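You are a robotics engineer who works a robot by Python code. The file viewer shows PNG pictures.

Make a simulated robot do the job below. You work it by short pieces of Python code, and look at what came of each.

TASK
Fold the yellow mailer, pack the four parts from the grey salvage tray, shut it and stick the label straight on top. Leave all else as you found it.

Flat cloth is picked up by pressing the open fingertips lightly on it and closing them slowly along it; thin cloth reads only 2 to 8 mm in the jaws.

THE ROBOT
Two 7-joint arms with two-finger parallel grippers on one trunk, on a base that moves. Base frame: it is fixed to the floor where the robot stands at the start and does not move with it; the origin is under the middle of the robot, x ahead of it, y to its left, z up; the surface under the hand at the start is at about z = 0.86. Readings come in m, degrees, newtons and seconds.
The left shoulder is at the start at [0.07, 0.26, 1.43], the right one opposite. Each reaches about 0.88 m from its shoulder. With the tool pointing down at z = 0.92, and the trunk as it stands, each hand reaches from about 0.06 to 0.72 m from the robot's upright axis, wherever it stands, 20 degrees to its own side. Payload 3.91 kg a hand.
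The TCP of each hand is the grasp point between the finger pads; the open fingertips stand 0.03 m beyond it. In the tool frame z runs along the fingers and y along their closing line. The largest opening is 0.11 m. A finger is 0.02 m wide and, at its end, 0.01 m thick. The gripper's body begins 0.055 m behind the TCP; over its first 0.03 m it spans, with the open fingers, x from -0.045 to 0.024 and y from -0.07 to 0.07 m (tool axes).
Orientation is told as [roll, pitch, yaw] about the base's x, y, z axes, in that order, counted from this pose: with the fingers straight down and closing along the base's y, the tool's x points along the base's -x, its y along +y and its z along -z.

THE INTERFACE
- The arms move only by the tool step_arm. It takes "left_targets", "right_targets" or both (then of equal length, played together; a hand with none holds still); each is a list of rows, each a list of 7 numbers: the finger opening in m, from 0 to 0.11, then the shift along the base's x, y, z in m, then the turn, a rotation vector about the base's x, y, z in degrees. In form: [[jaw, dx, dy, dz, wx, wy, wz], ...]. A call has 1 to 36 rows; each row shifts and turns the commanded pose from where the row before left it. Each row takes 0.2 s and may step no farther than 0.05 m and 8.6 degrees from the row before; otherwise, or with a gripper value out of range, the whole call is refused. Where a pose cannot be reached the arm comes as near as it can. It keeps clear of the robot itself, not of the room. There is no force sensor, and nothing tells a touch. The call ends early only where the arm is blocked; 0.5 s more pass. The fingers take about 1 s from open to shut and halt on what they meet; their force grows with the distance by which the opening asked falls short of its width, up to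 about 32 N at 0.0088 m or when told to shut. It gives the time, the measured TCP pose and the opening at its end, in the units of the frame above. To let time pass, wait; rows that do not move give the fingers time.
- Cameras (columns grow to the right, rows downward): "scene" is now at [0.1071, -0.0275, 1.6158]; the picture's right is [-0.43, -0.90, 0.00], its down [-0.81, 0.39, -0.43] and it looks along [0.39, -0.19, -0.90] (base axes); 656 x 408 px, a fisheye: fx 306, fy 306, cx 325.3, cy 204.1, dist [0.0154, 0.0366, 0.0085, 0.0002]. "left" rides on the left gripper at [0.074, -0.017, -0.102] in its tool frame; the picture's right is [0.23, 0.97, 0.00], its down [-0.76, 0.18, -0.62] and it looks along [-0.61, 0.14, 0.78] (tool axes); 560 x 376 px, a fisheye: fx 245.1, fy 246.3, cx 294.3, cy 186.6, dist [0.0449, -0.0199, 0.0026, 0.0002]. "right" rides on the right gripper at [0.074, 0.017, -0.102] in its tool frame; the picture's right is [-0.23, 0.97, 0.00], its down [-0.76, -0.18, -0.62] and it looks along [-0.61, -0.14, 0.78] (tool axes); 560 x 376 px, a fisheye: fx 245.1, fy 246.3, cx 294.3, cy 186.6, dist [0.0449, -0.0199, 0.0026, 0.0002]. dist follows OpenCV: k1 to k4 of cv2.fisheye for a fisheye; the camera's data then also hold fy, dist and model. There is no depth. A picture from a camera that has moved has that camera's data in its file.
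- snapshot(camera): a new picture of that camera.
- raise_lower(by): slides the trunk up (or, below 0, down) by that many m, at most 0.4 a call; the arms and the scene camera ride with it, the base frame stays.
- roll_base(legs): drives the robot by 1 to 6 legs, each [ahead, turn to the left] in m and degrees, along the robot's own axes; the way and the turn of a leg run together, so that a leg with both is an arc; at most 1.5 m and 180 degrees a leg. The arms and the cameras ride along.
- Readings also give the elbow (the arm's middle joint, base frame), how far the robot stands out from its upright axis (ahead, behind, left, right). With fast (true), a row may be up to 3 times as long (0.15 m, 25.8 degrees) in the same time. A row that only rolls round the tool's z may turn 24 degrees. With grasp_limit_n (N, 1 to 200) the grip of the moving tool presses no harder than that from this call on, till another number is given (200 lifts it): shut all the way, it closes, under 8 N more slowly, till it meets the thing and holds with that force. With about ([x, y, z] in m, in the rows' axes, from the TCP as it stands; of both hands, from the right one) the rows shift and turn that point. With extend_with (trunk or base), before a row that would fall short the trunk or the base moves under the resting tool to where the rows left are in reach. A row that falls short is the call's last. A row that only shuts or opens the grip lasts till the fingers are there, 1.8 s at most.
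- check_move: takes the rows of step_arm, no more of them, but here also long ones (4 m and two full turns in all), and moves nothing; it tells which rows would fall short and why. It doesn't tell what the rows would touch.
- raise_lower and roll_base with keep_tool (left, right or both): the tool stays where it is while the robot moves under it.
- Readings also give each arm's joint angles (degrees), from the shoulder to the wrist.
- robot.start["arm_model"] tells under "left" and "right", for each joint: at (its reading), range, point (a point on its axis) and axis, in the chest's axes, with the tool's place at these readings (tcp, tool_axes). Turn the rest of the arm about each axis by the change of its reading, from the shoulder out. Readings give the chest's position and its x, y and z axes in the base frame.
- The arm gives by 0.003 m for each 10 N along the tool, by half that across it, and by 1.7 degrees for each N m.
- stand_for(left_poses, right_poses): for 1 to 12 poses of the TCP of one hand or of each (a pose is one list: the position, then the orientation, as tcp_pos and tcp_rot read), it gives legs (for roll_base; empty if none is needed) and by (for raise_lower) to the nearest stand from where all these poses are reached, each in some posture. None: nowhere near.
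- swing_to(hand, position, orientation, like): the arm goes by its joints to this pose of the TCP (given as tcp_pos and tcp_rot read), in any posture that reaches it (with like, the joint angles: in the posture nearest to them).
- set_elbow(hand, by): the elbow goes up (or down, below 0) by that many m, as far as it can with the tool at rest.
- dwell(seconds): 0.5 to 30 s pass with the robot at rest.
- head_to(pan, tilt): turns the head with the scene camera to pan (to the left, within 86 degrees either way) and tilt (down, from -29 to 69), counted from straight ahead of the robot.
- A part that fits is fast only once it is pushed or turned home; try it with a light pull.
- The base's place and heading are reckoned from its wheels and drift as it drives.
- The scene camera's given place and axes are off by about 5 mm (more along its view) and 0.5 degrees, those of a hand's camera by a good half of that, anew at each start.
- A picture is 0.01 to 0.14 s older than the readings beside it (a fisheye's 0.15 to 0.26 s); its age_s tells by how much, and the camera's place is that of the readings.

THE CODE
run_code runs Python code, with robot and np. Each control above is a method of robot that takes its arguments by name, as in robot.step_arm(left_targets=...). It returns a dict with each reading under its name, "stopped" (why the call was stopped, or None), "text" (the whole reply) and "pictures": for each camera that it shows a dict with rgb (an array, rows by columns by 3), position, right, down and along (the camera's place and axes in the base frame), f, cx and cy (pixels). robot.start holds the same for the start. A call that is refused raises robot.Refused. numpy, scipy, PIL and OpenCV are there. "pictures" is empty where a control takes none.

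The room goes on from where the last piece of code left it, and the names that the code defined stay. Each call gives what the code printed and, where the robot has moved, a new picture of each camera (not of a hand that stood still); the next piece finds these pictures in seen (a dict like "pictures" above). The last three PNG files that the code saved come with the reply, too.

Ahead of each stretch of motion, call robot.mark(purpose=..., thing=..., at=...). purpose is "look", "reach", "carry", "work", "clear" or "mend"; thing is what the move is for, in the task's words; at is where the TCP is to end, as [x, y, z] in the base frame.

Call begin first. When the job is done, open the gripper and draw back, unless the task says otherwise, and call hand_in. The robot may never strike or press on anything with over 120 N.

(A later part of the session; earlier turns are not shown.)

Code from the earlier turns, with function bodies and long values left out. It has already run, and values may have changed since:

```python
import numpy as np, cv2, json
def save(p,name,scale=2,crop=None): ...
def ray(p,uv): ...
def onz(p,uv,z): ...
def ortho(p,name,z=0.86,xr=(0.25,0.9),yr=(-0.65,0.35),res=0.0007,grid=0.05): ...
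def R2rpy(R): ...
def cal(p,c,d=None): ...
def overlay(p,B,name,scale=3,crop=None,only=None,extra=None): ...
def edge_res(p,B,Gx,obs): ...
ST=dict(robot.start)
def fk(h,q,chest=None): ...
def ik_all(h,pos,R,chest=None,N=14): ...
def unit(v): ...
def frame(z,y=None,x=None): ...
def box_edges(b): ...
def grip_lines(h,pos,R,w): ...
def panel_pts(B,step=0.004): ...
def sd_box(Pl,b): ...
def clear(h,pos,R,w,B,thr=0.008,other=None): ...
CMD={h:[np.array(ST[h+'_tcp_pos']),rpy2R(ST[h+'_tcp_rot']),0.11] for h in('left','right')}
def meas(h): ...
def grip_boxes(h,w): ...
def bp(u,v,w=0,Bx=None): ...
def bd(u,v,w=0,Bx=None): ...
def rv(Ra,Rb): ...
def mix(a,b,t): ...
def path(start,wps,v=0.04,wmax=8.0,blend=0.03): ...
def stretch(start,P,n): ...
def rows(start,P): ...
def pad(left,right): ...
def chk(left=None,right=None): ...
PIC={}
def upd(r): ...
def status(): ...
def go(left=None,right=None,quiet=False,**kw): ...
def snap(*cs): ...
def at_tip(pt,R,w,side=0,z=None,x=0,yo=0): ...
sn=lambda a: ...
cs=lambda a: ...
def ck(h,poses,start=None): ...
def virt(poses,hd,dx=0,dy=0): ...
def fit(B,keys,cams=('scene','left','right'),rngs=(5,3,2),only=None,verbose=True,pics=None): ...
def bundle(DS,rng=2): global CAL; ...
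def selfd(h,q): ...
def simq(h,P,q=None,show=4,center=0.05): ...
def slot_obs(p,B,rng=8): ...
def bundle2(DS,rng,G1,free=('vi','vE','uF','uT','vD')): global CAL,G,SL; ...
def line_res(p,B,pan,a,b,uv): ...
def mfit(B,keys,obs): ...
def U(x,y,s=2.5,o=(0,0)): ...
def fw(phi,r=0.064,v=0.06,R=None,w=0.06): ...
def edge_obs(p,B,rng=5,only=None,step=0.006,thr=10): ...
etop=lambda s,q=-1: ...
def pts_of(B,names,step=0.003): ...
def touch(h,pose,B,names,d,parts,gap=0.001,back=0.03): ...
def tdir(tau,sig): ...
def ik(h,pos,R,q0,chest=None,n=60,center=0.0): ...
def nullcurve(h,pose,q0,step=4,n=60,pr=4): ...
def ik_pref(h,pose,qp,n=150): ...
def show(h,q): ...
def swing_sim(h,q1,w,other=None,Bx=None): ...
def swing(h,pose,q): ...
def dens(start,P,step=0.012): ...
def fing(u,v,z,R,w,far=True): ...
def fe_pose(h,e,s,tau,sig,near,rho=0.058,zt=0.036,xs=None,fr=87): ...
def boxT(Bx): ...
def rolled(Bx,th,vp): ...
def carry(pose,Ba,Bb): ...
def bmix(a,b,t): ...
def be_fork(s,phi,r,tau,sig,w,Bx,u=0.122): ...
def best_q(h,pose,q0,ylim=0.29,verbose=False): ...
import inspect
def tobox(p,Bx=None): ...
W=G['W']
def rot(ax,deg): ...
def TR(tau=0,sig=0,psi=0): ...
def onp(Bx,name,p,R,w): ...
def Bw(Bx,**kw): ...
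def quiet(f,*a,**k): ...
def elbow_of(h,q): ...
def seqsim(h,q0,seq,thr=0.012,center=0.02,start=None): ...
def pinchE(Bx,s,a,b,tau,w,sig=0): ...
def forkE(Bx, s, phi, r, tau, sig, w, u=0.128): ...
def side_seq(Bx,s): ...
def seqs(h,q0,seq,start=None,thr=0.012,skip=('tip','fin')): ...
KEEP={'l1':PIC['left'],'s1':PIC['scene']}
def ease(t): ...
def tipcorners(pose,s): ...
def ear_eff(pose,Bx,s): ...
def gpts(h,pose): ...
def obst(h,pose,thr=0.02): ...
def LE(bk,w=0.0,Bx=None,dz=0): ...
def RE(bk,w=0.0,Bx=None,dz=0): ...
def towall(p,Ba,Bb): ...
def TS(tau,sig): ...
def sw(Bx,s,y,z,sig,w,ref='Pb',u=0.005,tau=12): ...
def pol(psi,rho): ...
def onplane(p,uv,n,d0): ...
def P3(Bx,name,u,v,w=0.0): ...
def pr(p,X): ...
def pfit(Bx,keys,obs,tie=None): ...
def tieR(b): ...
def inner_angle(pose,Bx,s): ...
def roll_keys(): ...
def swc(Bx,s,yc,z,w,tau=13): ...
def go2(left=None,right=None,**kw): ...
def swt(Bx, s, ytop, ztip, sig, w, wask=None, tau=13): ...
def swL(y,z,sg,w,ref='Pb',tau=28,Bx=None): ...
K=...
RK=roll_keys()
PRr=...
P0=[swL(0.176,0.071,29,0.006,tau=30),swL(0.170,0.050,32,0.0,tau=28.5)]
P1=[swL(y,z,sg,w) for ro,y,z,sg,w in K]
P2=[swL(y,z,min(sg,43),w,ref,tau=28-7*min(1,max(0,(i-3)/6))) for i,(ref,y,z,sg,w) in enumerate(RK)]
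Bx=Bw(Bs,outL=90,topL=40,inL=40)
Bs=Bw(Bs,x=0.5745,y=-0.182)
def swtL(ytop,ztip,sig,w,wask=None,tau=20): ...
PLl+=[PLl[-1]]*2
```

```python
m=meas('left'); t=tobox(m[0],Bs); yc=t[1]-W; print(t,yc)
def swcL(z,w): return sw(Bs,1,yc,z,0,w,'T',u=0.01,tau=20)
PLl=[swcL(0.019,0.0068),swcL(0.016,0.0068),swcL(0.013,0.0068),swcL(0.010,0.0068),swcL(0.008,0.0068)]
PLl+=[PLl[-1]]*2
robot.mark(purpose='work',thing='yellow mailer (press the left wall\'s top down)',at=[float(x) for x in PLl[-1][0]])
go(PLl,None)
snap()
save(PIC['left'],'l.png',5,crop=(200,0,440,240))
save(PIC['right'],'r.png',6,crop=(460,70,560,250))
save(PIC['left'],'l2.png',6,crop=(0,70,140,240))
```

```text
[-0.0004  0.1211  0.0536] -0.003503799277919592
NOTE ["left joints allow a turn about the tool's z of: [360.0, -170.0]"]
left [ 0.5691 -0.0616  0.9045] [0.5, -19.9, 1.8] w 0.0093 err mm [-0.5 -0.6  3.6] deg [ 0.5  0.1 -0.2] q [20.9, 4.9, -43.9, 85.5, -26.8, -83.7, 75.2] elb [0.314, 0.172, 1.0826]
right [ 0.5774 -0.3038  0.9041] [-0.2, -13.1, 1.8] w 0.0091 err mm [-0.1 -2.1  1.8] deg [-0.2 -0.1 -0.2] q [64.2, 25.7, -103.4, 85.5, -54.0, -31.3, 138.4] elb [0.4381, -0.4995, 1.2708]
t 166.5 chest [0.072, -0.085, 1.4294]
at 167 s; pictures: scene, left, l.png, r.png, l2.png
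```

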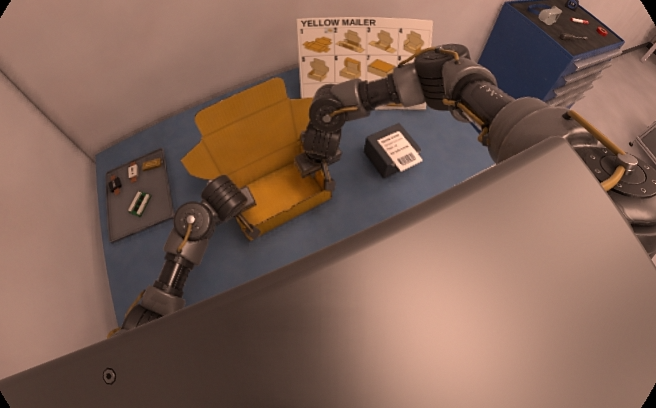

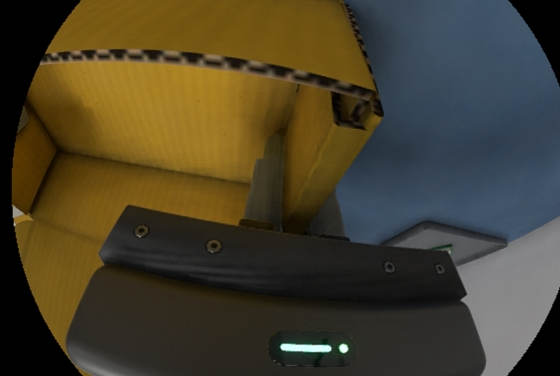

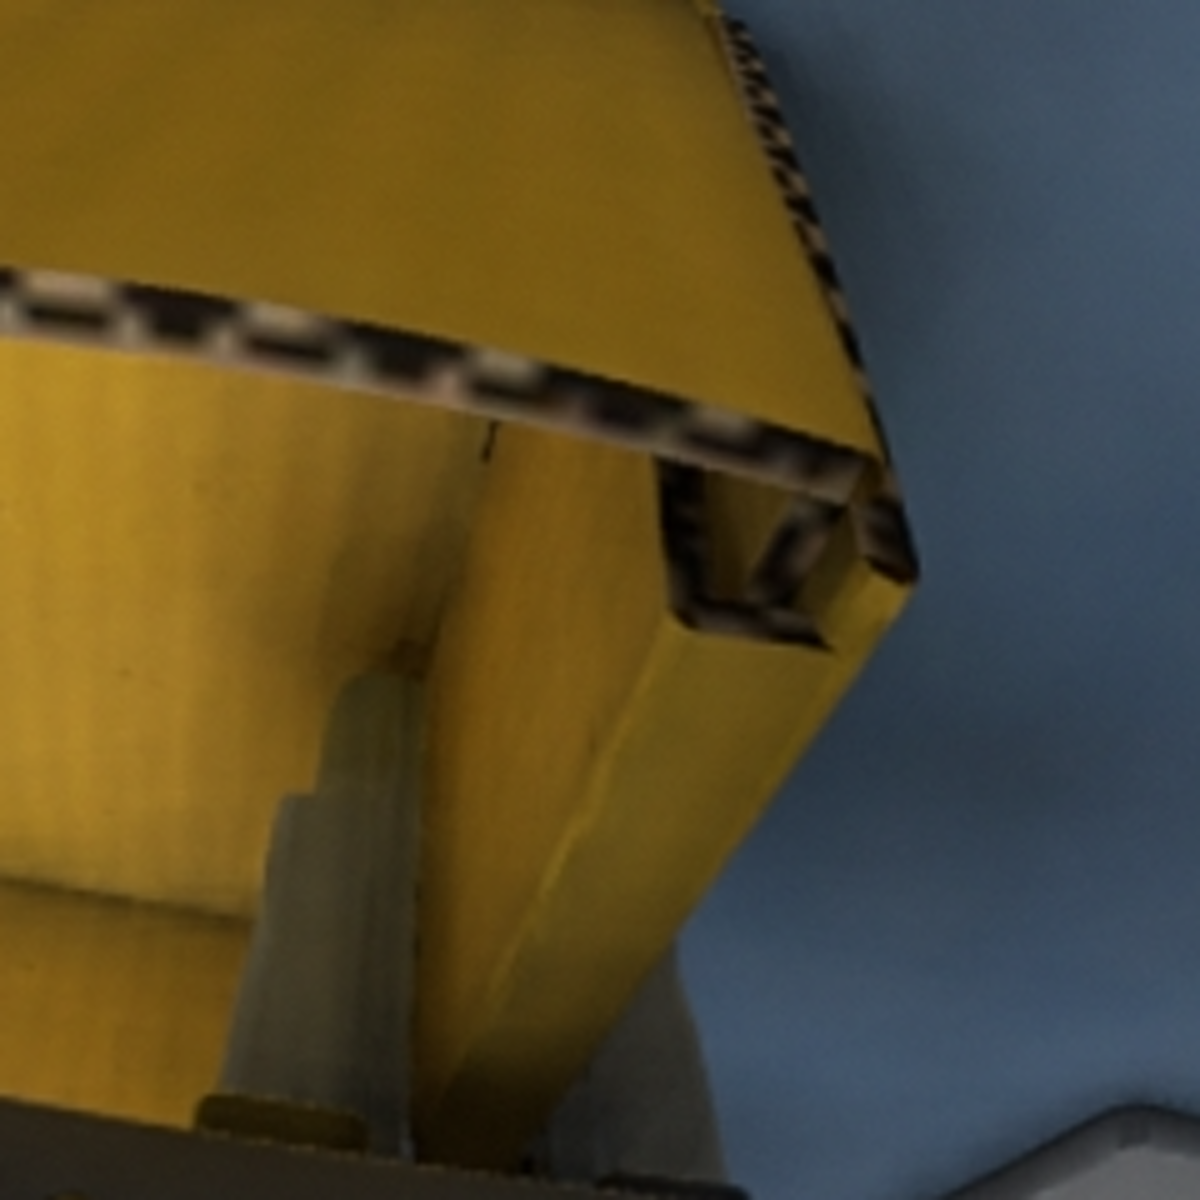

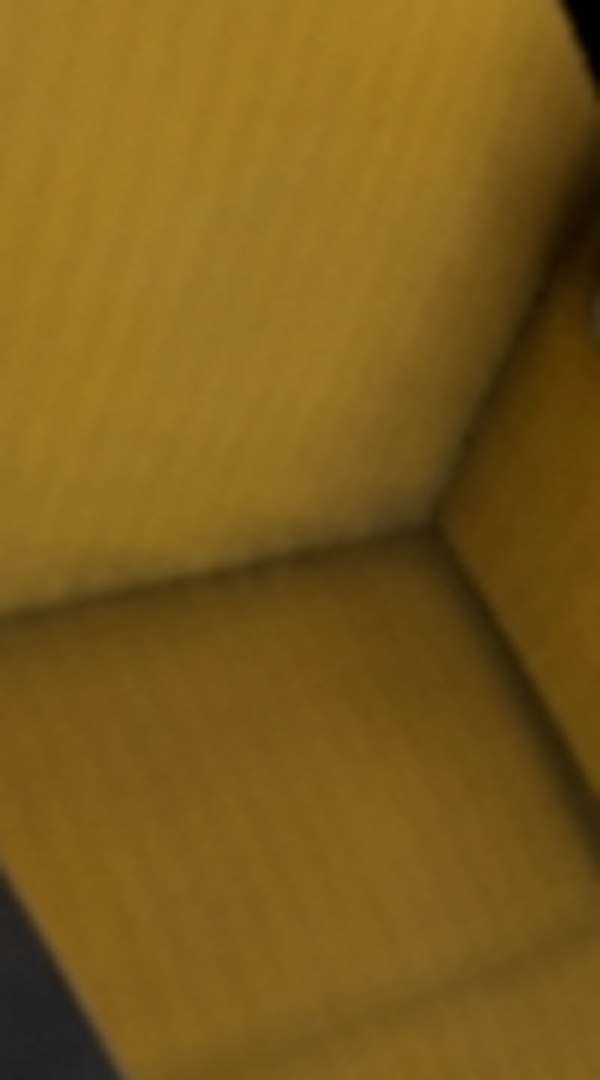

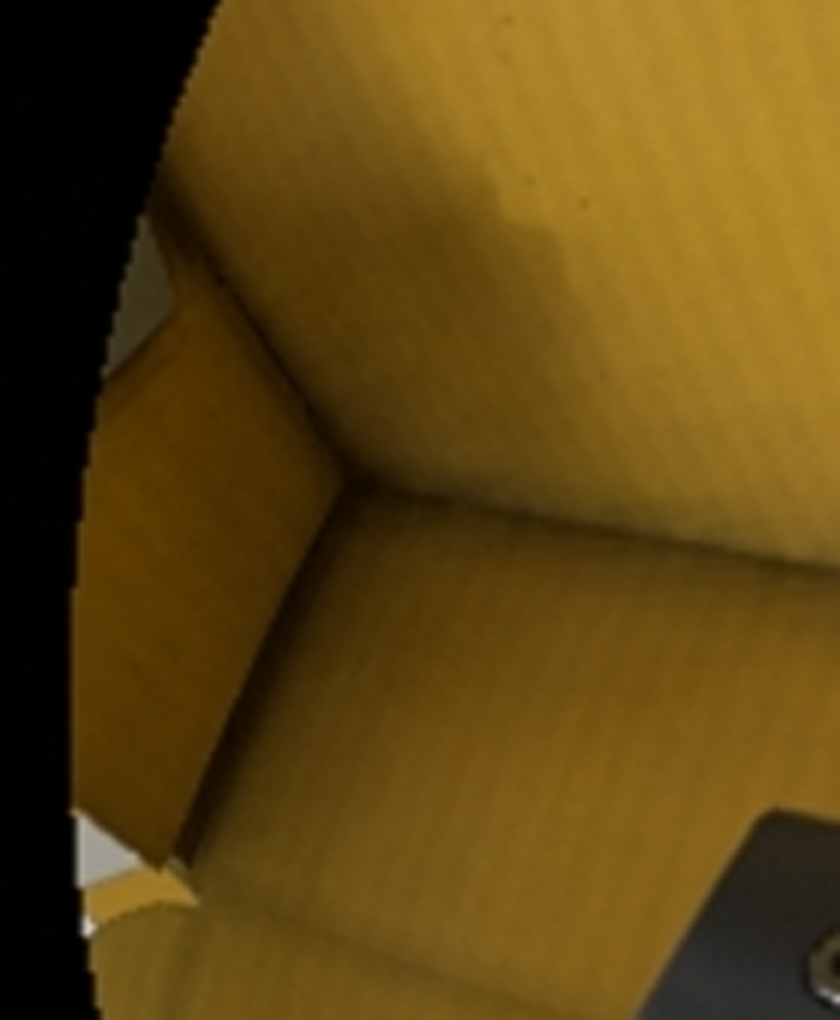

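```python
B=Bw(Bs,outL=90,topL=90,inL=90,y=-0.1826)
KEEP['s7']=PIC['scene']
ortho(KEEP['s7'],'o.png',0.87,(0.64,0.97),(0.08,0.38),0.0003,0.02)
save(KEEP['l1'],'a.png',8,crop=(390,170,510,280))
save(KEEP['l3'],'b.png',7,crop=(325,170,475,250))
```

```text
at 167 s; pictures: o.png, a.png, b.png
```

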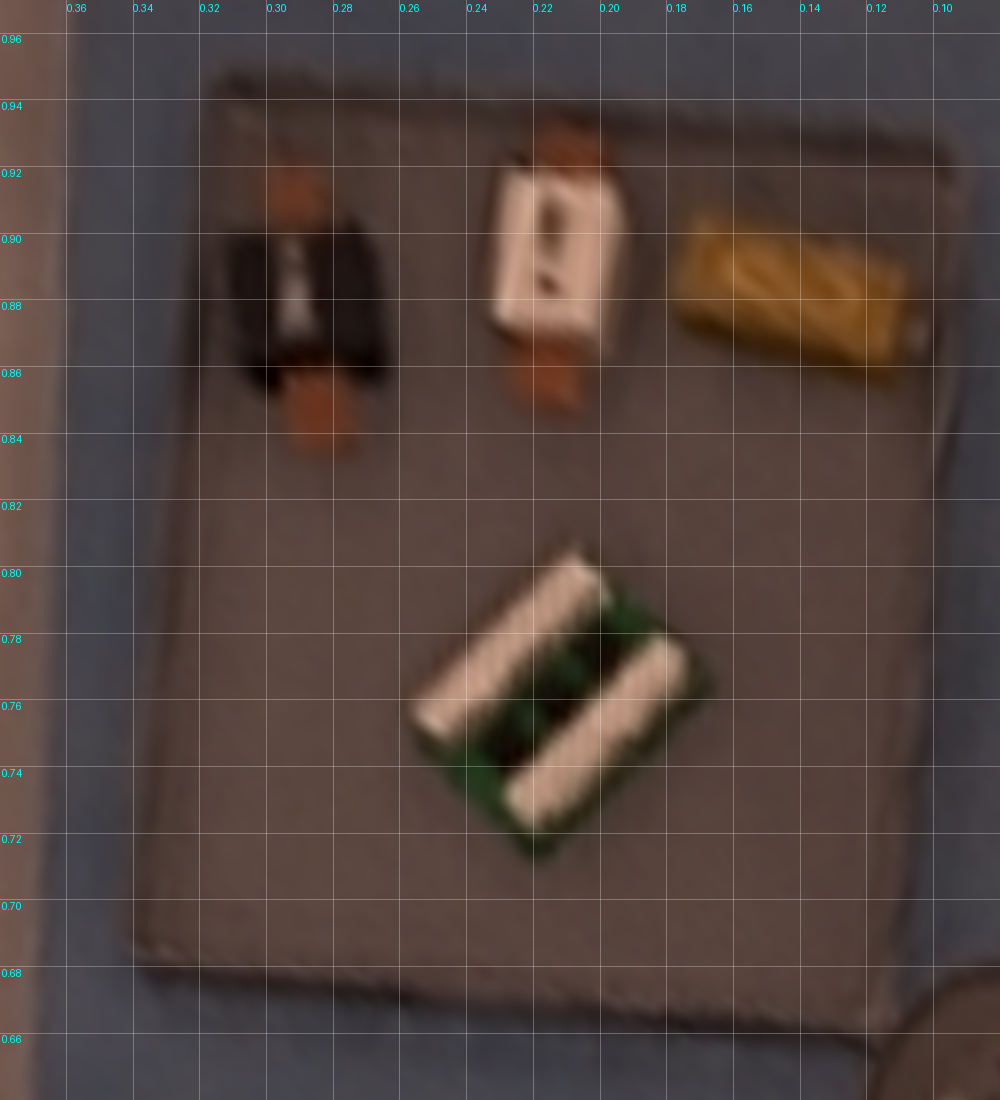

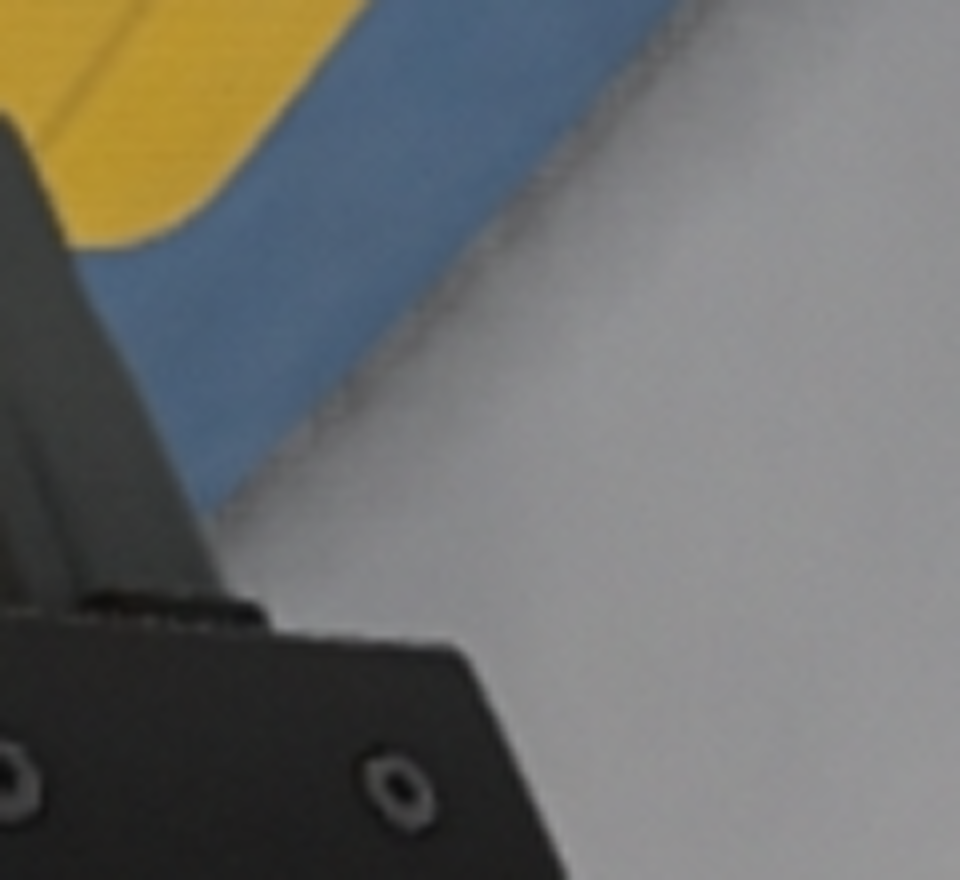

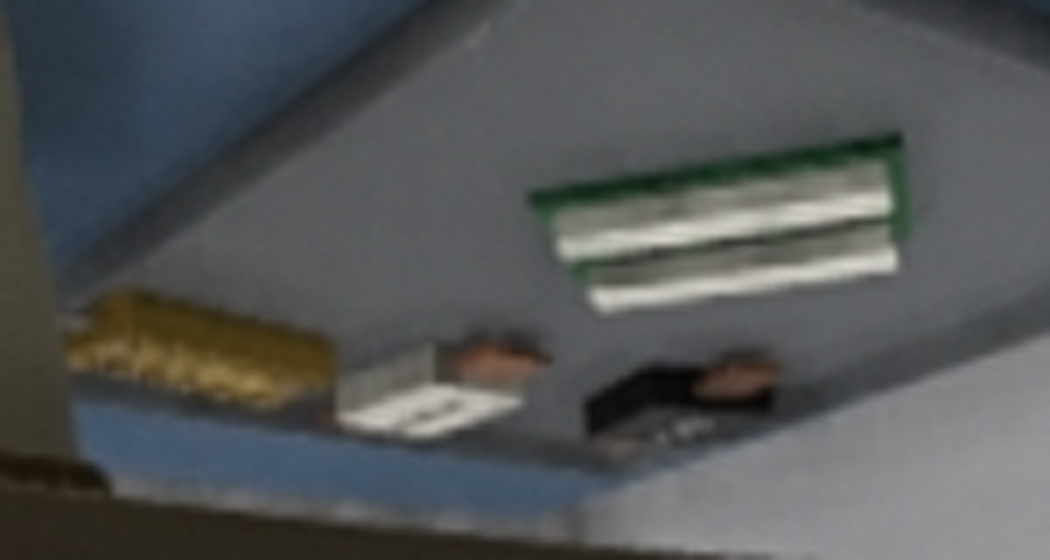

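```python
p0=robot.start['pictures']['scene']
from PIL import Image
im=Image.fromarray(p0['rgb']).resize((1312,816),Image.LANCZOS); im.save('a.png')
for k,v in robot.start['pictures'].items():
    if k!='scene': Image.fromarray(v['rgb']).resize((1120,752),Image.LANCZOS).save('b_%s.png'%k)
print(robot.start['stands out'] if 'stands out' in robot.start else '')
print(robot.stand_for(left_poses=[[0.882,0.142,0.895,0,0,-100],[0.877,0.288,0.895,0,-20,0],[0.575,-0.2,0.9,0,-15,0]]))
```

```text
[0.68, 0.284, 0.325, 0.544]
{'stopped': None, 'text': 'legs: [[0.225, 0.0]]\nby: -0.1', 'legs': [[0.225, 0.0]], 'by': -0.1, 'pictures': {}}
at 167 s; pictures: scene, a.png, b_right.png, b_left.png
```

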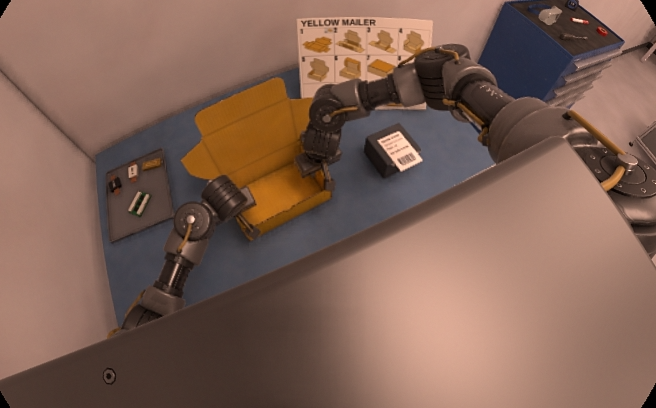

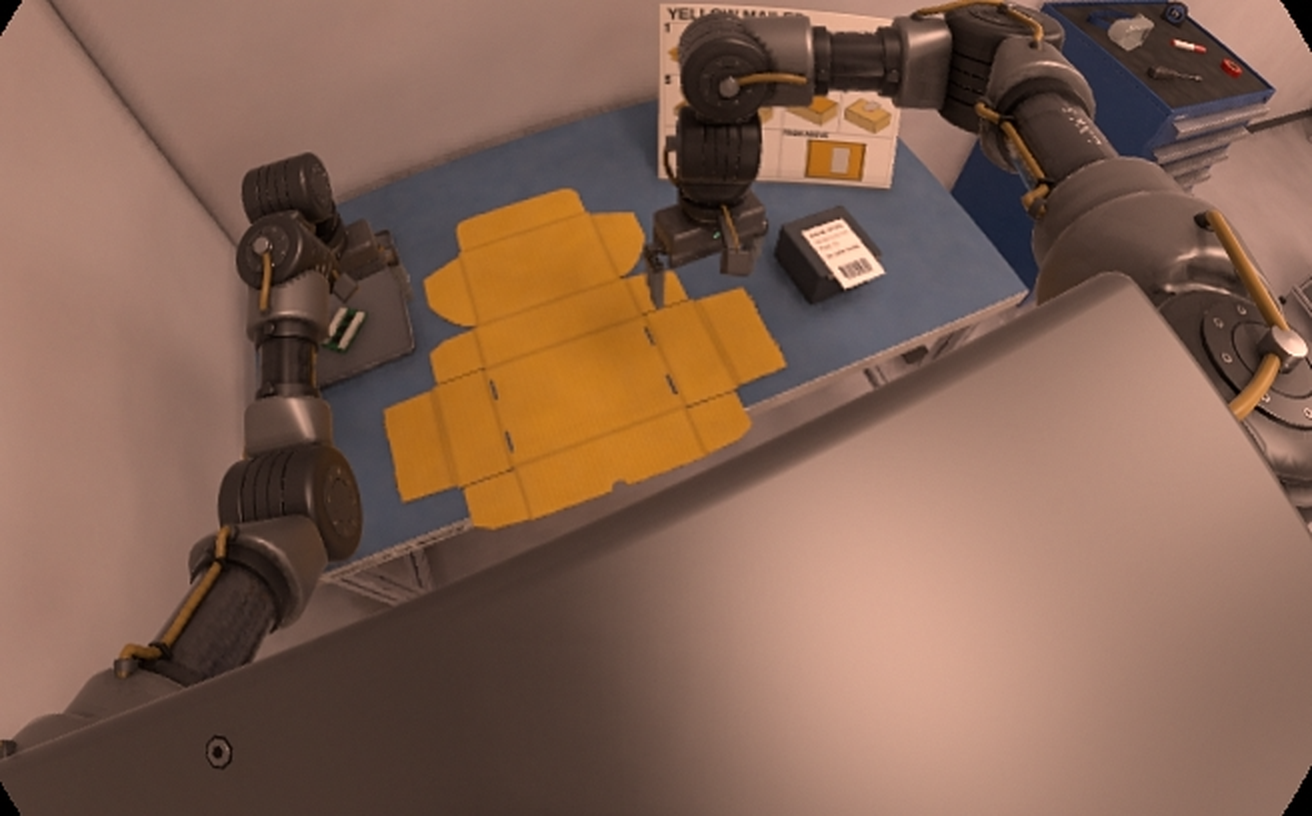

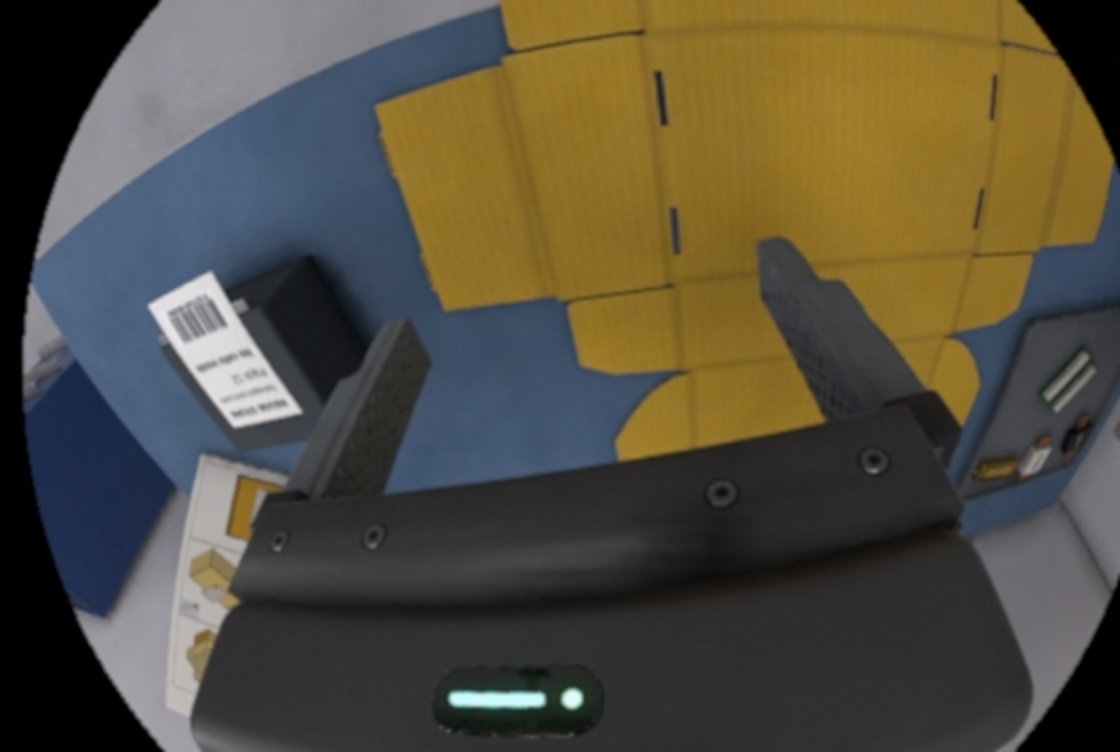

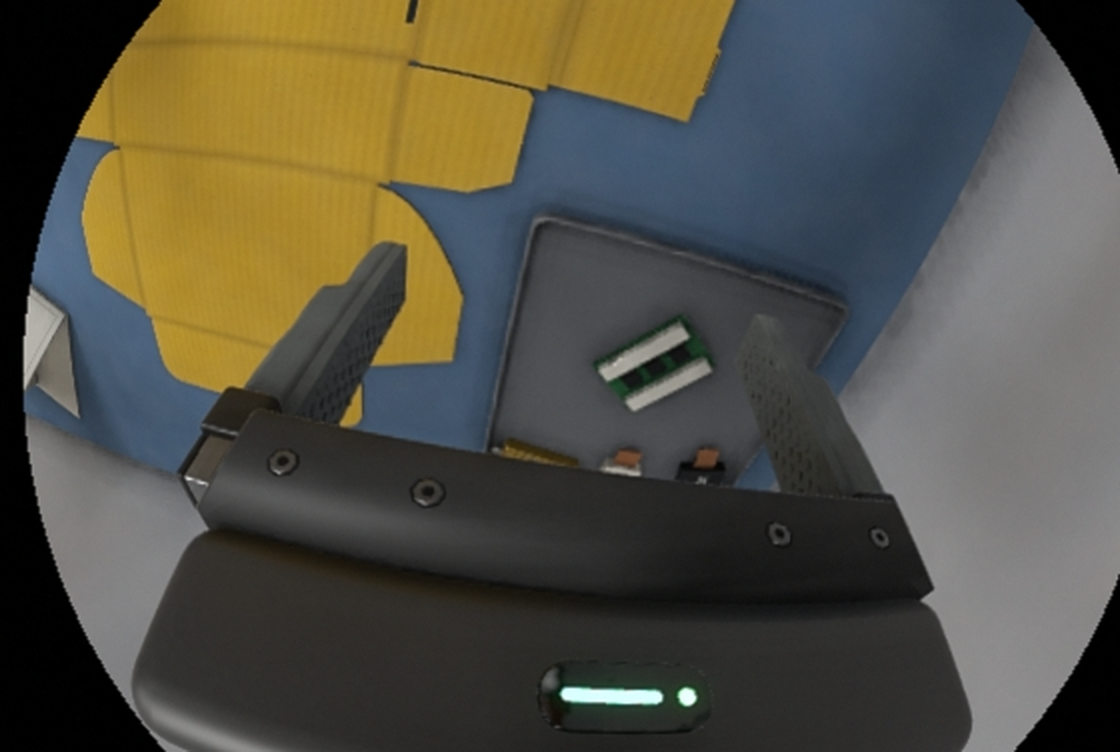

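```python
pS=KEEP['s7']; p0c=cal(robot.start['pictures']['scene'],'scene') if cal.__code__.co_argcount>1 and cal.__code__.co_varnames[0]!='name' and False else None
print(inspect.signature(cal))
print('card bottom',onz(pS,(302,111),0.86),onz(pS,(432,110),0.86))
for z in [1.05,1.10,1.15]: print('card top-left',z,onz(pS,(297,17),z))
print('table left edge',[np.round(onz(pS,uv,0.86),3) for uv in [(96,165),(104,240),(118,330)]])
# room corner line: vertical line seen by the scene camera
for uv in [(0,83),(50,124),(92,158)]:
    r_=ray(pS,uv); r_=r_[1] if isinstance(r_,tuple) else r_
    o=np.array(pS['position']); print(uv,'y at x=1.05:',round(o[1]+r_[1]/r_[0]*(1.05-o[0]),3))
class chest_at:
    def __init__(s,dx,dz): s.d=np.array([dx,-0.049*dx,dz])
    def __enter__(s): s.old=list(ST['chest position']); ST['chest position']=list(np.array(s.old)+s.d)
    def __exit__(s,*a): ST['chest position']=s.old
def WP(p,yaw=0,tau=0,sig=0,w=0.05,tip=False):
    R=rot('z',yaw)@TS(tau,sig); p=np.array(p,float)
    return [p-0.03*R[:,2] if tip else p,R,w]
Bp=Bw(B,x=0.63,y=-0.172,yaw=2)
def inbox(u,v,z,yaw=0,tau=0,w=0.05,Bx=None):
    Bx=Bp if Bx is None else Bx
    return WP(P3(Bx,'base',u,v,z),Bx['yaw']+yaw,tau,0,w,tip=True)
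seq=[('start',WP((0.70,0.17,1.0),-30,15),None),('pcb',WP((0.758,0.213,0.866),-45,10,tip=True),None),('via',WP((0.62,0.08,1.02),-25,12),None),('pcb_up',inbox(0.0,-0.066,0.11,0,10),Bp),('pcb_in',inbox(0.025,-0.066,0.004,0,10,0.063),Bp),
 ('via',WP((0.62,0.05,1.02),0,15),None),('shunt',WP((0.877,0.288,0.868),2,18,tip=True),None),('via',WP((0.62,0.05,1.02),0,15),None),('sh_in',inbox(0.025,0,0.006,0,18),Bp),
 ('via',WP((0.62,0.05,1.02),-40,8),None),('res',WP((0.882,0.142,0.866),-101,0,tip=True),None),('via',WP((0.64,0.05,1.02),-95,0),None),('res_in',inbox(-0.04,0,0.004,-90,0,0.04),Bp)]
for dx,dz in [(0.13,-0.10),(0.16,-0.05)]:
    print('==',dx,dz)
    with chest_at(dx,dz):
        q=quiet(ik_pref,'left',seq[0][1],np.array([20,0,-10,90,-20,-95,10.])); q=q if isinstance(q,np.ndarray) else q[0]
        seqs('left',q,seq)
```

```text
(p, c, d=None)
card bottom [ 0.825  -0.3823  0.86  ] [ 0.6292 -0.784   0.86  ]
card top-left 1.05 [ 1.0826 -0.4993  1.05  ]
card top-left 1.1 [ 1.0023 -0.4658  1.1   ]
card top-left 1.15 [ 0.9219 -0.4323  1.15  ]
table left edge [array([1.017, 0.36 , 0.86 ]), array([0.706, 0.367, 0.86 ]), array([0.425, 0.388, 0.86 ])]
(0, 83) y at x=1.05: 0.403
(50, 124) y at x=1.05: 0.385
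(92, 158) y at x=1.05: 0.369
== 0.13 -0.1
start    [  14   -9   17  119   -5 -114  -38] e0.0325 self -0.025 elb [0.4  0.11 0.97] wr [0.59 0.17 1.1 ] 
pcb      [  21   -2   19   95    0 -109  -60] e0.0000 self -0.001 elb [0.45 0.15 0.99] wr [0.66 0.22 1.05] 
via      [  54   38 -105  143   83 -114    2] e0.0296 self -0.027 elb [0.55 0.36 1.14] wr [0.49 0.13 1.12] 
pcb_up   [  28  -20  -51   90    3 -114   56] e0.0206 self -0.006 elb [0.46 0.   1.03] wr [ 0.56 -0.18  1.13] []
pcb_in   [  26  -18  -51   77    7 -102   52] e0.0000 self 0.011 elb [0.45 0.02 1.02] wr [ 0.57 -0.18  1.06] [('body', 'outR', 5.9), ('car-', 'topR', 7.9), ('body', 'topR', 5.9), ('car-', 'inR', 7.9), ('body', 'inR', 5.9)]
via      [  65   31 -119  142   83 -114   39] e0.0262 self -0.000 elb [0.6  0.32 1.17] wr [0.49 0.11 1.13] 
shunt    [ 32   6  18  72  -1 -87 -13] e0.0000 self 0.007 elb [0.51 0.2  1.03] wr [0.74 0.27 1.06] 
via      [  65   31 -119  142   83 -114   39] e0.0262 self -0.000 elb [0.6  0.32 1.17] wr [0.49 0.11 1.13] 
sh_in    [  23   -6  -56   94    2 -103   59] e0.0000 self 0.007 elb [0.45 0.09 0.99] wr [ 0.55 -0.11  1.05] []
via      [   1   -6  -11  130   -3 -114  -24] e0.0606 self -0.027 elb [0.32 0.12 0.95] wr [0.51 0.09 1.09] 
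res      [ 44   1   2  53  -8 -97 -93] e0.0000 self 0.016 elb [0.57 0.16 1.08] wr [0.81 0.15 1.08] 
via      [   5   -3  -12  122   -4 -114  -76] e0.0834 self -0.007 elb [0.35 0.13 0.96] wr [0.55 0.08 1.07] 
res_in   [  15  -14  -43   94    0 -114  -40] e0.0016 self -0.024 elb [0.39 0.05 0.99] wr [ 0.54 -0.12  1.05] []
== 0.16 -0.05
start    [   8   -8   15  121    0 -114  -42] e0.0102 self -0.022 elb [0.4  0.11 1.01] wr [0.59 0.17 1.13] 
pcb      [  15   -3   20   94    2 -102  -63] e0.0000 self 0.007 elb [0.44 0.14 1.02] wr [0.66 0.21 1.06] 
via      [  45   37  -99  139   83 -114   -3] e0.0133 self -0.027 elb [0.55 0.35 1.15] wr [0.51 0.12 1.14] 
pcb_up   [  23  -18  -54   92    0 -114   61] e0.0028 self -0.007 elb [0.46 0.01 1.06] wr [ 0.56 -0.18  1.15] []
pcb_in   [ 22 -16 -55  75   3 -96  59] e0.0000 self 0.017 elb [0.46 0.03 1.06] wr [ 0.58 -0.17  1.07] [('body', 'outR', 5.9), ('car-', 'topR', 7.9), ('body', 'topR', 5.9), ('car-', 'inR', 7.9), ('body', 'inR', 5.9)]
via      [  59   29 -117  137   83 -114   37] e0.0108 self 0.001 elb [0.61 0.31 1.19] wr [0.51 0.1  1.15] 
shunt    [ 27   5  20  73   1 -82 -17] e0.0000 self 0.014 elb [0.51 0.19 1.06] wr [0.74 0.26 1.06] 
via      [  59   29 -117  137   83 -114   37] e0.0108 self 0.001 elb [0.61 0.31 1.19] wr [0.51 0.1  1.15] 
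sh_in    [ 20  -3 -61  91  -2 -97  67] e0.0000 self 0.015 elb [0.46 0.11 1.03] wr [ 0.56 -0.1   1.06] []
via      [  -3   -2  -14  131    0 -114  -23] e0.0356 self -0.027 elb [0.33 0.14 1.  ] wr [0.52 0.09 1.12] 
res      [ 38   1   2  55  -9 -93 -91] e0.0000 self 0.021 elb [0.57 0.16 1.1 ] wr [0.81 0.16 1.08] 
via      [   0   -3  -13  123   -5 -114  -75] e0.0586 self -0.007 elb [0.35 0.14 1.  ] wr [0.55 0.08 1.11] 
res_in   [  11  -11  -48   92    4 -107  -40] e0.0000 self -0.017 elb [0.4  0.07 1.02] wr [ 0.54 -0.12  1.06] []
at 167 s; pictures: none, as the robot has not moved
```

```python
p0=dict(robot.start['pictures']['scene'])
for X in [(0.42,0.34,z) for z in (0.8,0.5,0.3,0.15,0.0)]+[(0.40,-0.80,z) for z in (0.8,0.5,0.3,0.15,0.0)]:
    print(X,np.round(pr(p0,X),0))
save(p0,'a.png',8,crop=(140,250,270,320))
save(p0,'b.png',8,crop=(390,140,530,220))
save(KEEP['l1'],'c.png',4,crop=(0,60,160,376))
```

```text
(0.42, 0.34, 0.8) [164. 288.]
(0.42, 0.34, 0.5) [202. 302.]
(0.42, 0.34, 0.3) [219. 309.]
(0.42, 0.34, 0.15) [229. 312.]
(0.42, 0.34, 0.0) [237. 315.]
(0.4, -0.8, 0.8) [484. 152.]
(0.4, -0.8, 0.5) [455. 191.]
(0.4, -0.8, 0.3) [440. 210.]
(0.4, -0.8, 0.15) [431. 221.]
(0.4, -0.8, 0.0) [423. 231.]
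at 167 s; pictures: a.png, b.png, c.png
```

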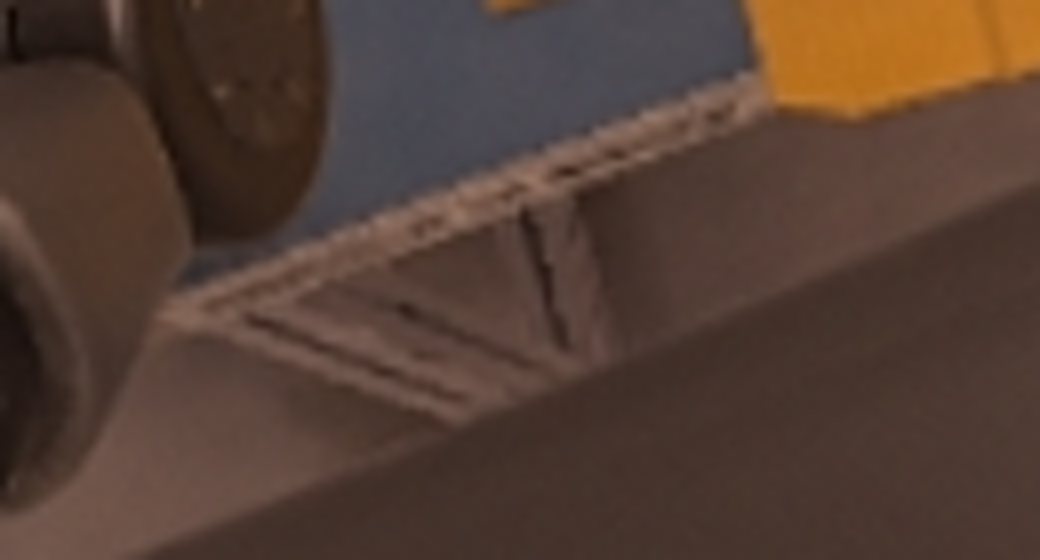

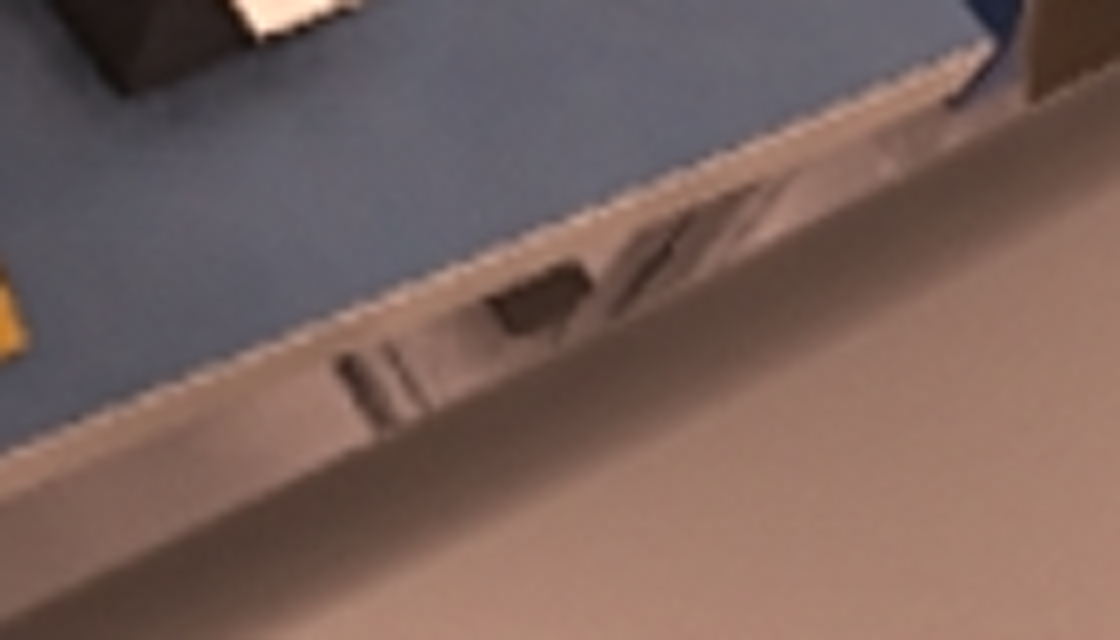

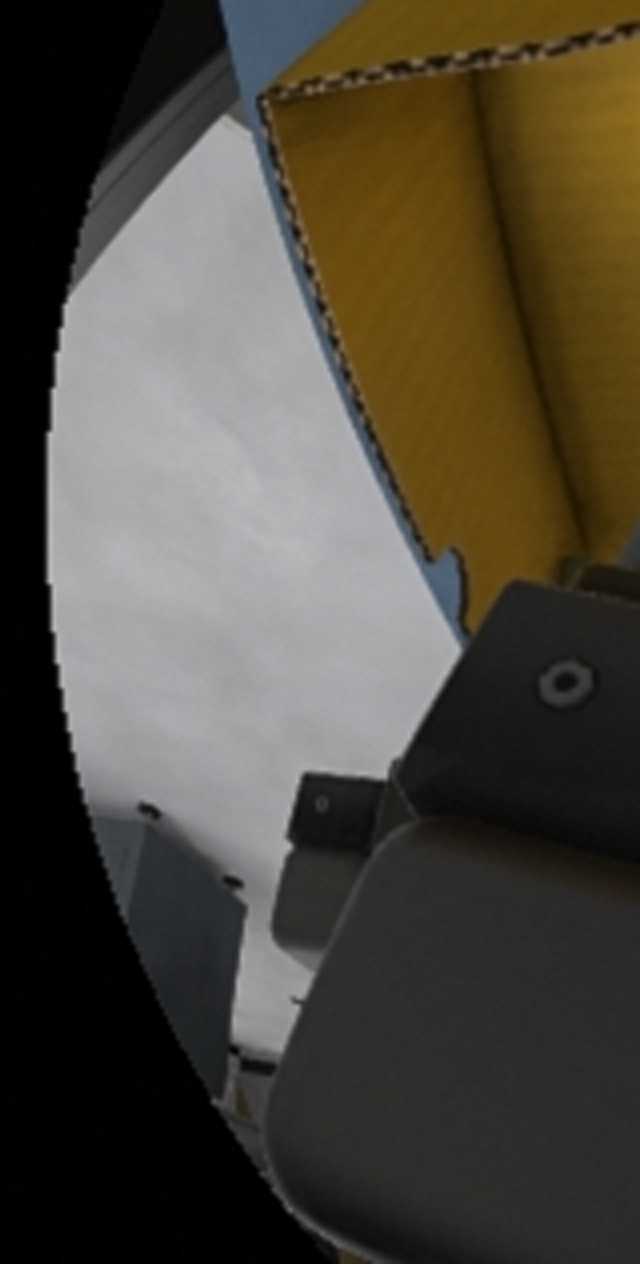

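```python
found=[]
def scan(o,name,d=0):
    if isinstance(o,dict):
        if 'rgb' in o and 'position' in o: found.append((name,o)); return
        if d<3:
            for k,v in o.items(): scan(v,name+'.'+str(k),d+1)
    elif isinstance(o,(list,tuple)) and d<3 and len(o)<50:
        for i,v in enumerate(o): scan(v,name+'[%d]'%i,d+1)
for k,v in list(globals().items()):
    if not k.startswith('_') and k not in('found',): scan(v,k)
sn_=set()
for n_,o in found:
    key=tuple(np.round(o['position'],3))
    if key in sn_: continue
    sn_.add(key); print(n_,np.round(o['position'],2),np.round(o['along'],2))
import glob; print(sorted(glob.glob('*.png')))
```

```text
seen.scene [ 0.18 -0.12  1.62] [ 0.38 -0.21 -0.9 ]
seen.right [ 0.48 -0.29  0.99] [ 0.77 -0.12 -0.62]
seen.left [ 0.47 -0.08  0.98] [ 0.83  0.17 -0.53]
v [0.56 0.11 1.15] [ 0.61  0.14 -0.78]
S.pictures.scene [ 0.11 -0.03  1.62] [ 0.39 -0.19 -0.9 ]
S.pictures.right [ 0.4  -0.25  1.16] [ 0.61 -0.14 -0.78]
ps [ 0.1  -0.03  1.62] [ 0.39 -0.18 -0.9 ]
pl [0.56 0.11 1.15] [ 0.61  0.14 -0.78]
PIC.scene [ 0.17 -0.12  1.62] [ 0.38 -0.2  -0.9 ]
PIC.left [ 0.47 -0.08  0.97] [ 0.83  0.18 -0.53]
PIC.right [ 0.48 -0.29  0.99] [ 0.77 -0.12 -0.62]
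DS[1][0].scene [ 0.1  -0.05  1.62] [ 0.33 -0.27 -0.9 ]
DS[1][0].left [ 0.57 -0.03  1.15] [ 0.62 -0.01 -0.78]
DS[1][0].right [ 0.33 -0.34  1.16] [ 0.55 -0.28 -0.78]
KEEP.l1 [0.55 0.1  1.08] [ 0.29 -0.72 -0.63]
KEEP.s1 [ 0.18 -0.12  1.62] [ 0.38 -0.2  -0.9 ]
KEEP.l2 [0.52 0.12 0.99] [ 0.85 -0.3  -0.44]
KEEP.s2 [ 0.18 -0.12  1.62] [ 0.38 -0.2  -0.9 ]
KEEP.l3 [ 0.49 -0.02  1.  ] [ 0.91  0.11 -0.4 ]
KEEP.s3 [ 0.18 -0.12  1.62] [ 0.38 -0.2  -0.9 ]
KEEP.r3 [ 0.5  -0.38  0.97] [ 0.86  0.29 -0.42]
KEEP.s4 [ 0.18 -0.12  1.61] [ 0.38 -0.2  -0.91]
KEEP.r5 [ 0.49 -0.43  1.02] [ 0.72  0.3  -0.62]
KEEP.s6 [ 0.18 -0.12  1.61] [ 0.38 -0.2  -0.9 ]
KEEP.l6 [0.43 0.04 1.04] [ 0.91  0.13 -0.4 ]
obs[0][0] [ 0.47 -0.17  1.  ] [ 0.77 -0.11 -0.63]
['a.png', 'b.png', 'b_left.png', 'b_right.png', 'c.png', 'l.png', 'l2.png', 'o.png', 'r.png', 'r2.png', 's.png']
at 167 s; pictures: none, as the robot has not moved
```

```python
Bp=Bw(B,x=0.70,y=-0.16,yaw=0)
def mkseq():
    return [('start',WP((0.72,0.17,0.98),-30,22),Bp),('pcb',WP((0.758,0.213,0.866),-45,12,tip=True),None),('via',WP((0.69,0.05,0.975),-25,22),Bp),('pcb_up',inbox(0.015,-0.066,0.095,0,18),Bp),('pcb_in',inbox(0.025,-0.066,0.004,0,12,0.063),Bp),
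 ('up',inbox(0.015,-0.05,0.095,0,20),Bp),('via',WP((0.69,0.05,0.98),0,25),Bp),('shunt',WP((0.877,0.288,0.868),2,20,tip=True),None),('via',WP((0.69,0.05,0.985),0,25),Bp),('sh_in',inbox(0.025,0,0.006,0,20),Bp),
 ('up',inbox(0.015,0,0.095,0,22),Bp),('via',WP((0.69,0.06,0.98),-30,22),Bp),('res_up',WP((0.87,0.142,0.94),-90,0,0),Bp),('res',WP((0.882,0.142,0.866),-101,0,tip=True),Bp),('via',WP((0.69,0.06,0.98),-95,0,12),Bp),('res_up',inbox(-0.035,0,0.095,-90,8,0.04),Bp),('res_in',inbox(-0.038,0,0.004,-90,0,0.04),Bp)]
for dx,dz in [(0.19,0.0),(0.17,-0.03)]:
    print('==',dx,dz)
    seq=mkseq()
    with chest_at(dx,dz):
        q=quiet(ik_pref,'left',seq[0][1],np.array([20,0,-10,90,-20,-95,10.])); q=q if isinstance(q,np.ndarray) else q[0]
        seqs('left',q,seq)
print(R2rpy(WP((0,0,0),-90,0,12)[1]), WP((0,0,0),-90,0,12)[1][:,2])
```

```text
== 0.19 0.0
start    [   4  -15   23  117    8 -100  -60] e0.0000 self 0.006 elb [0.39 0.07 1.06] wr [0.6  0.16 1.13] []
pcb      [ 10  -7  24  93   9 -94 -74] e0.0000 self 0.019 elb [0.44 0.13 1.06] wr [0.66 0.21 1.07] 
via      [ -4   2 -20 120  24 -94 -25] e0.0000 self -0.002 elb [0.35 0.17 1.05] wr [0.55 0.08 1.12] []
pcb_up   [ 27 -12 -66  82  25 -98  44] e0.0000 self 0.018 elb [0.52 0.05 1.11] wr [ 0.6  -0.17  1.14] []
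pcb_in   [ 23 -17 -53  62  16 -83  41] e0.0000 self 0.033 elb [0.49 0.02 1.11] wr [ 0.62 -0.17  1.08] [('body', 'outR', 4.5), ('car-', 'topR', 7.0), ('body', 'topR', 4.5), ('car-', 'inR', 7.1), ('body', 'inR', 4.6)]
up       [ 27  -8 -67  86  21 -98  49] e0.0000 self 0.016 elb [0.52 0.07 1.11] wr [ 0.6  -0.15  1.14] []
via      [  9  24 -50 120  23 -94  33] e0.0000 self 0.016 elb [0.43 0.29 1.08] wr [0.55 0.09 1.12] []
shunt    [ 22   1  25  73   5 -74 -25] e0.0000 self 0.024 elb [0.51 0.17 1.09] wr [0.73 0.25 1.07] 
via      [  8  23 -48 121  20 -95  35] e0.0000 self 0.016 elb [0.43 0.28 1.08] wr [0.55 0.09 1.12] []
sh_in    [ 20  -4 -61  80  16 -84  48] e0.0000 self 0.035 elb [0.49 0.1  1.08] wr [ 0.6  -0.1   1.06] []
up       [ 26  -1 -67  96  18 -99  52] e0.0000 self 0.014 elb [0.52 0.12 1.09] wr [ 0.59 -0.1   1.13] []
via      [ -5  -5  -9 121  15 -95 -34] e0.0000 self -0.003 elb [0.34 0.12 1.05] wr [0.56 0.09 1.13] []
res_up   [ 30   0   0  69   2 -98 -89] e0.0000 self 0.014 elb [0.56 0.15 1.12] wr [0.79 0.14 1.12] []
res      [ 32   1   1  56  -3 -88 -96] e0.0000 self 0.028 elb [0.57 0.16 1.13] wr [0.8  0.15 1.09] []
via      [   1    3  -18  117    1 -106  -74] e0.0000 self 0.003 elb [0.38 0.17 1.05] wr [0.59 0.09 1.13] []
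res_up   [  11  -12  -38   98   10 -109  -57] e0.0000 self -0.004 elb [0.44 0.06 1.08] wr [ 0.6  -0.09  1.14] []
res_in   [ 13 -11 -45  80  12 -97 -53] e0.0000 self 0.004 elb [0.45 0.06 1.08] wr [ 0.6  -0.11  1.08] []
== 0.17 -0.03
start    [   7  -13   21  117    7 -105  -55] e0.0000 self -0.003 elb [0.4  0.09 1.03] wr [0.6  0.17 1.12] []
pcb      [ 13  -5  22  94   9 -99 -71] e0.0000 self 0.012 elb [0.44 0.14 1.04] wr [0.66 0.21 1.06] 
via      [  1   2 -19 121  20 -99 -21] e0.0000 self -0.009 elb [0.36 0.16 1.02] wr [0.56 0.08 1.11] []
pcb_up   [  30  -13  -61   83   18 -101   47] e0.0000 self 0.013 elb [0.51 0.04 1.09] wr [ 0.6  -0.17  1.13] []
pcb_in   [ 25 -17 -51  64  13 -87  43] e0.0000 self 0.030 elb [0.49 0.02 1.09] wr [ 0.62 -0.17  1.07] [('body', 'outR', 4.5), ('car-', 'topR', 7.0), ('body', 'topR', 4.5), ('car-', 'inR', 7.1), ('body', 'inR', 4.6)]
up       [  29  -10  -62   87   16 -102   50] e0.0000 self 0.012 elb [0.51 0.06 1.09] wr [ 0.6  -0.15  1.13] []
via      [ 10  20 -43 122  19 -99  31] e0.0000 self 0.009 elb [0.42 0.27 1.05] wr [0.56 0.09 1.11] []
shunt    [ 25   2  23  73  10 -78 -27] e0.0000 self 0.020 elb [0.51 0.18 1.07] wr [0.73 0.25 1.07] 
via      [  10   19  -42  122   17 -100   31] e0.0000 self 0.008 elb [0.42 0.26 1.05] wr [0.56 0.09 1.12] []
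sh_in    [ 23  -4 -58  82  14 -88  48] e0.0000 self 0.031 elb [0.48 0.1  1.06] wr [ 0.6  -0.1   1.06] []
up       [  27   -2  -62   97   14 -103   51] e0.0000 self 0.010 elb [0.51 0.11 1.07] wr [ 0.59 -0.1   1.13] []
via      [   0   -3  -11  122   16 -101  -32] e0.0000 self -0.012 elb [0.35 0.14 1.02] wr [0.56 0.09 1.12] []
res_up   [  33    1    0   67    3 -101  -90] e0.0000 self 0.010 elb [0.56 0.15 1.1 ] wr [0.79 0.14 1.12] []
res      [ 36   1   1  55  -3 -91 -97] e0.0000 self 0.024 elb [0.57 0.16 1.11] wr [0.8  0.15 1.08] []
via      [   5    2  -17  118    2 -111  -76] e0.0000 self -0.003 elb [0.39 0.16 1.03] wr [0.59 0.09 1.12] []
res_up   [  14  -15  -34   98    5 -113  -55] e0.0000 self -0.009 elb [0.43 0.04 1.06] wr [ 0.61 -0.09  1.14] []
res_in   [  16  -12  -42   82    9 -102  -52] e0.0000 self -0.002 elb [0.44 0.06 1.05] wr [ 0.6  -0.11  1.07] []
[ 12.   0. -90.] [ 0.2079  0.     -0.9781]
at 167 s; pictures: none, as the robot has not moved
```

```python
c=CMD['left']
l1=[c[0]+bd(0,-0.003,0.003,B),c[1],0.03]
upL=WP(P3(B,'base',-0.015,W-0.004,0.098),2,24,0,0.05,tip=True)
PLl=[l1,l1]+path(l1,[upL],v=0.03); PLl+=[PLl[-1]]
for p in PLl: print(np.round(p[0],3),clear('left',*p,B,thr=0.008))
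chk(PLl,None)
robot.mark(purpose='clear',thing='yellow mailer (left side wall)',at=[float(x) for x in upL[0]])
go(PLl,None)
snap()
overlay(PIC['left'],B,'l.png',2,only=['outL','topL','inL'])
save(PIC['right'],'r.png',6,crop=(460,70,560,250))
save(PIC['scene'],'s.png',6,crop=(200,130,350,260))
```

```text
[ 0.57  -0.064  0.904] []
[ 0.57  -0.064  0.904] []
[ 0.561 -0.064  0.931] []
[ 0.552 -0.063  0.959] []
[ 0.543 -0.063  0.987] []
[ 0.543 -0.063  0.987] []
check 6 rows: every row is in reach
NOTE ["left joints allow a turn about the tool's z of: [120.0, -160.0]"]
left [ 0.5438 -0.0635  0.9857] [-0.1, -24.0, 2.1] w 0.0506 err mm [ 1.1 -0.4 -1. ] deg [-0.1 -0.   0.1] q [16.5, 3.2, -39.6, 103.8, -27.6, -98.2, 71.9] elb [0.2873, 0.1642, 1.0753]
right [ 0.5775 -0.3037  0.904 ] [-0.2, -13.1, 2.0] w 0.0091 err mm [ 0.  -2.   1.7] deg [-0.2 -0.1 -0. ] q [64.2, 25.8, -103.4, 85.8, -53.9, -31.4, 138.4] elb [0.4381, -0.4995, 1.2708]
t 168.2 chest [0.0745, -0.0852, 1.4296]
at 168 s; pictures: scene, left, l.png, r.png, s.png
```

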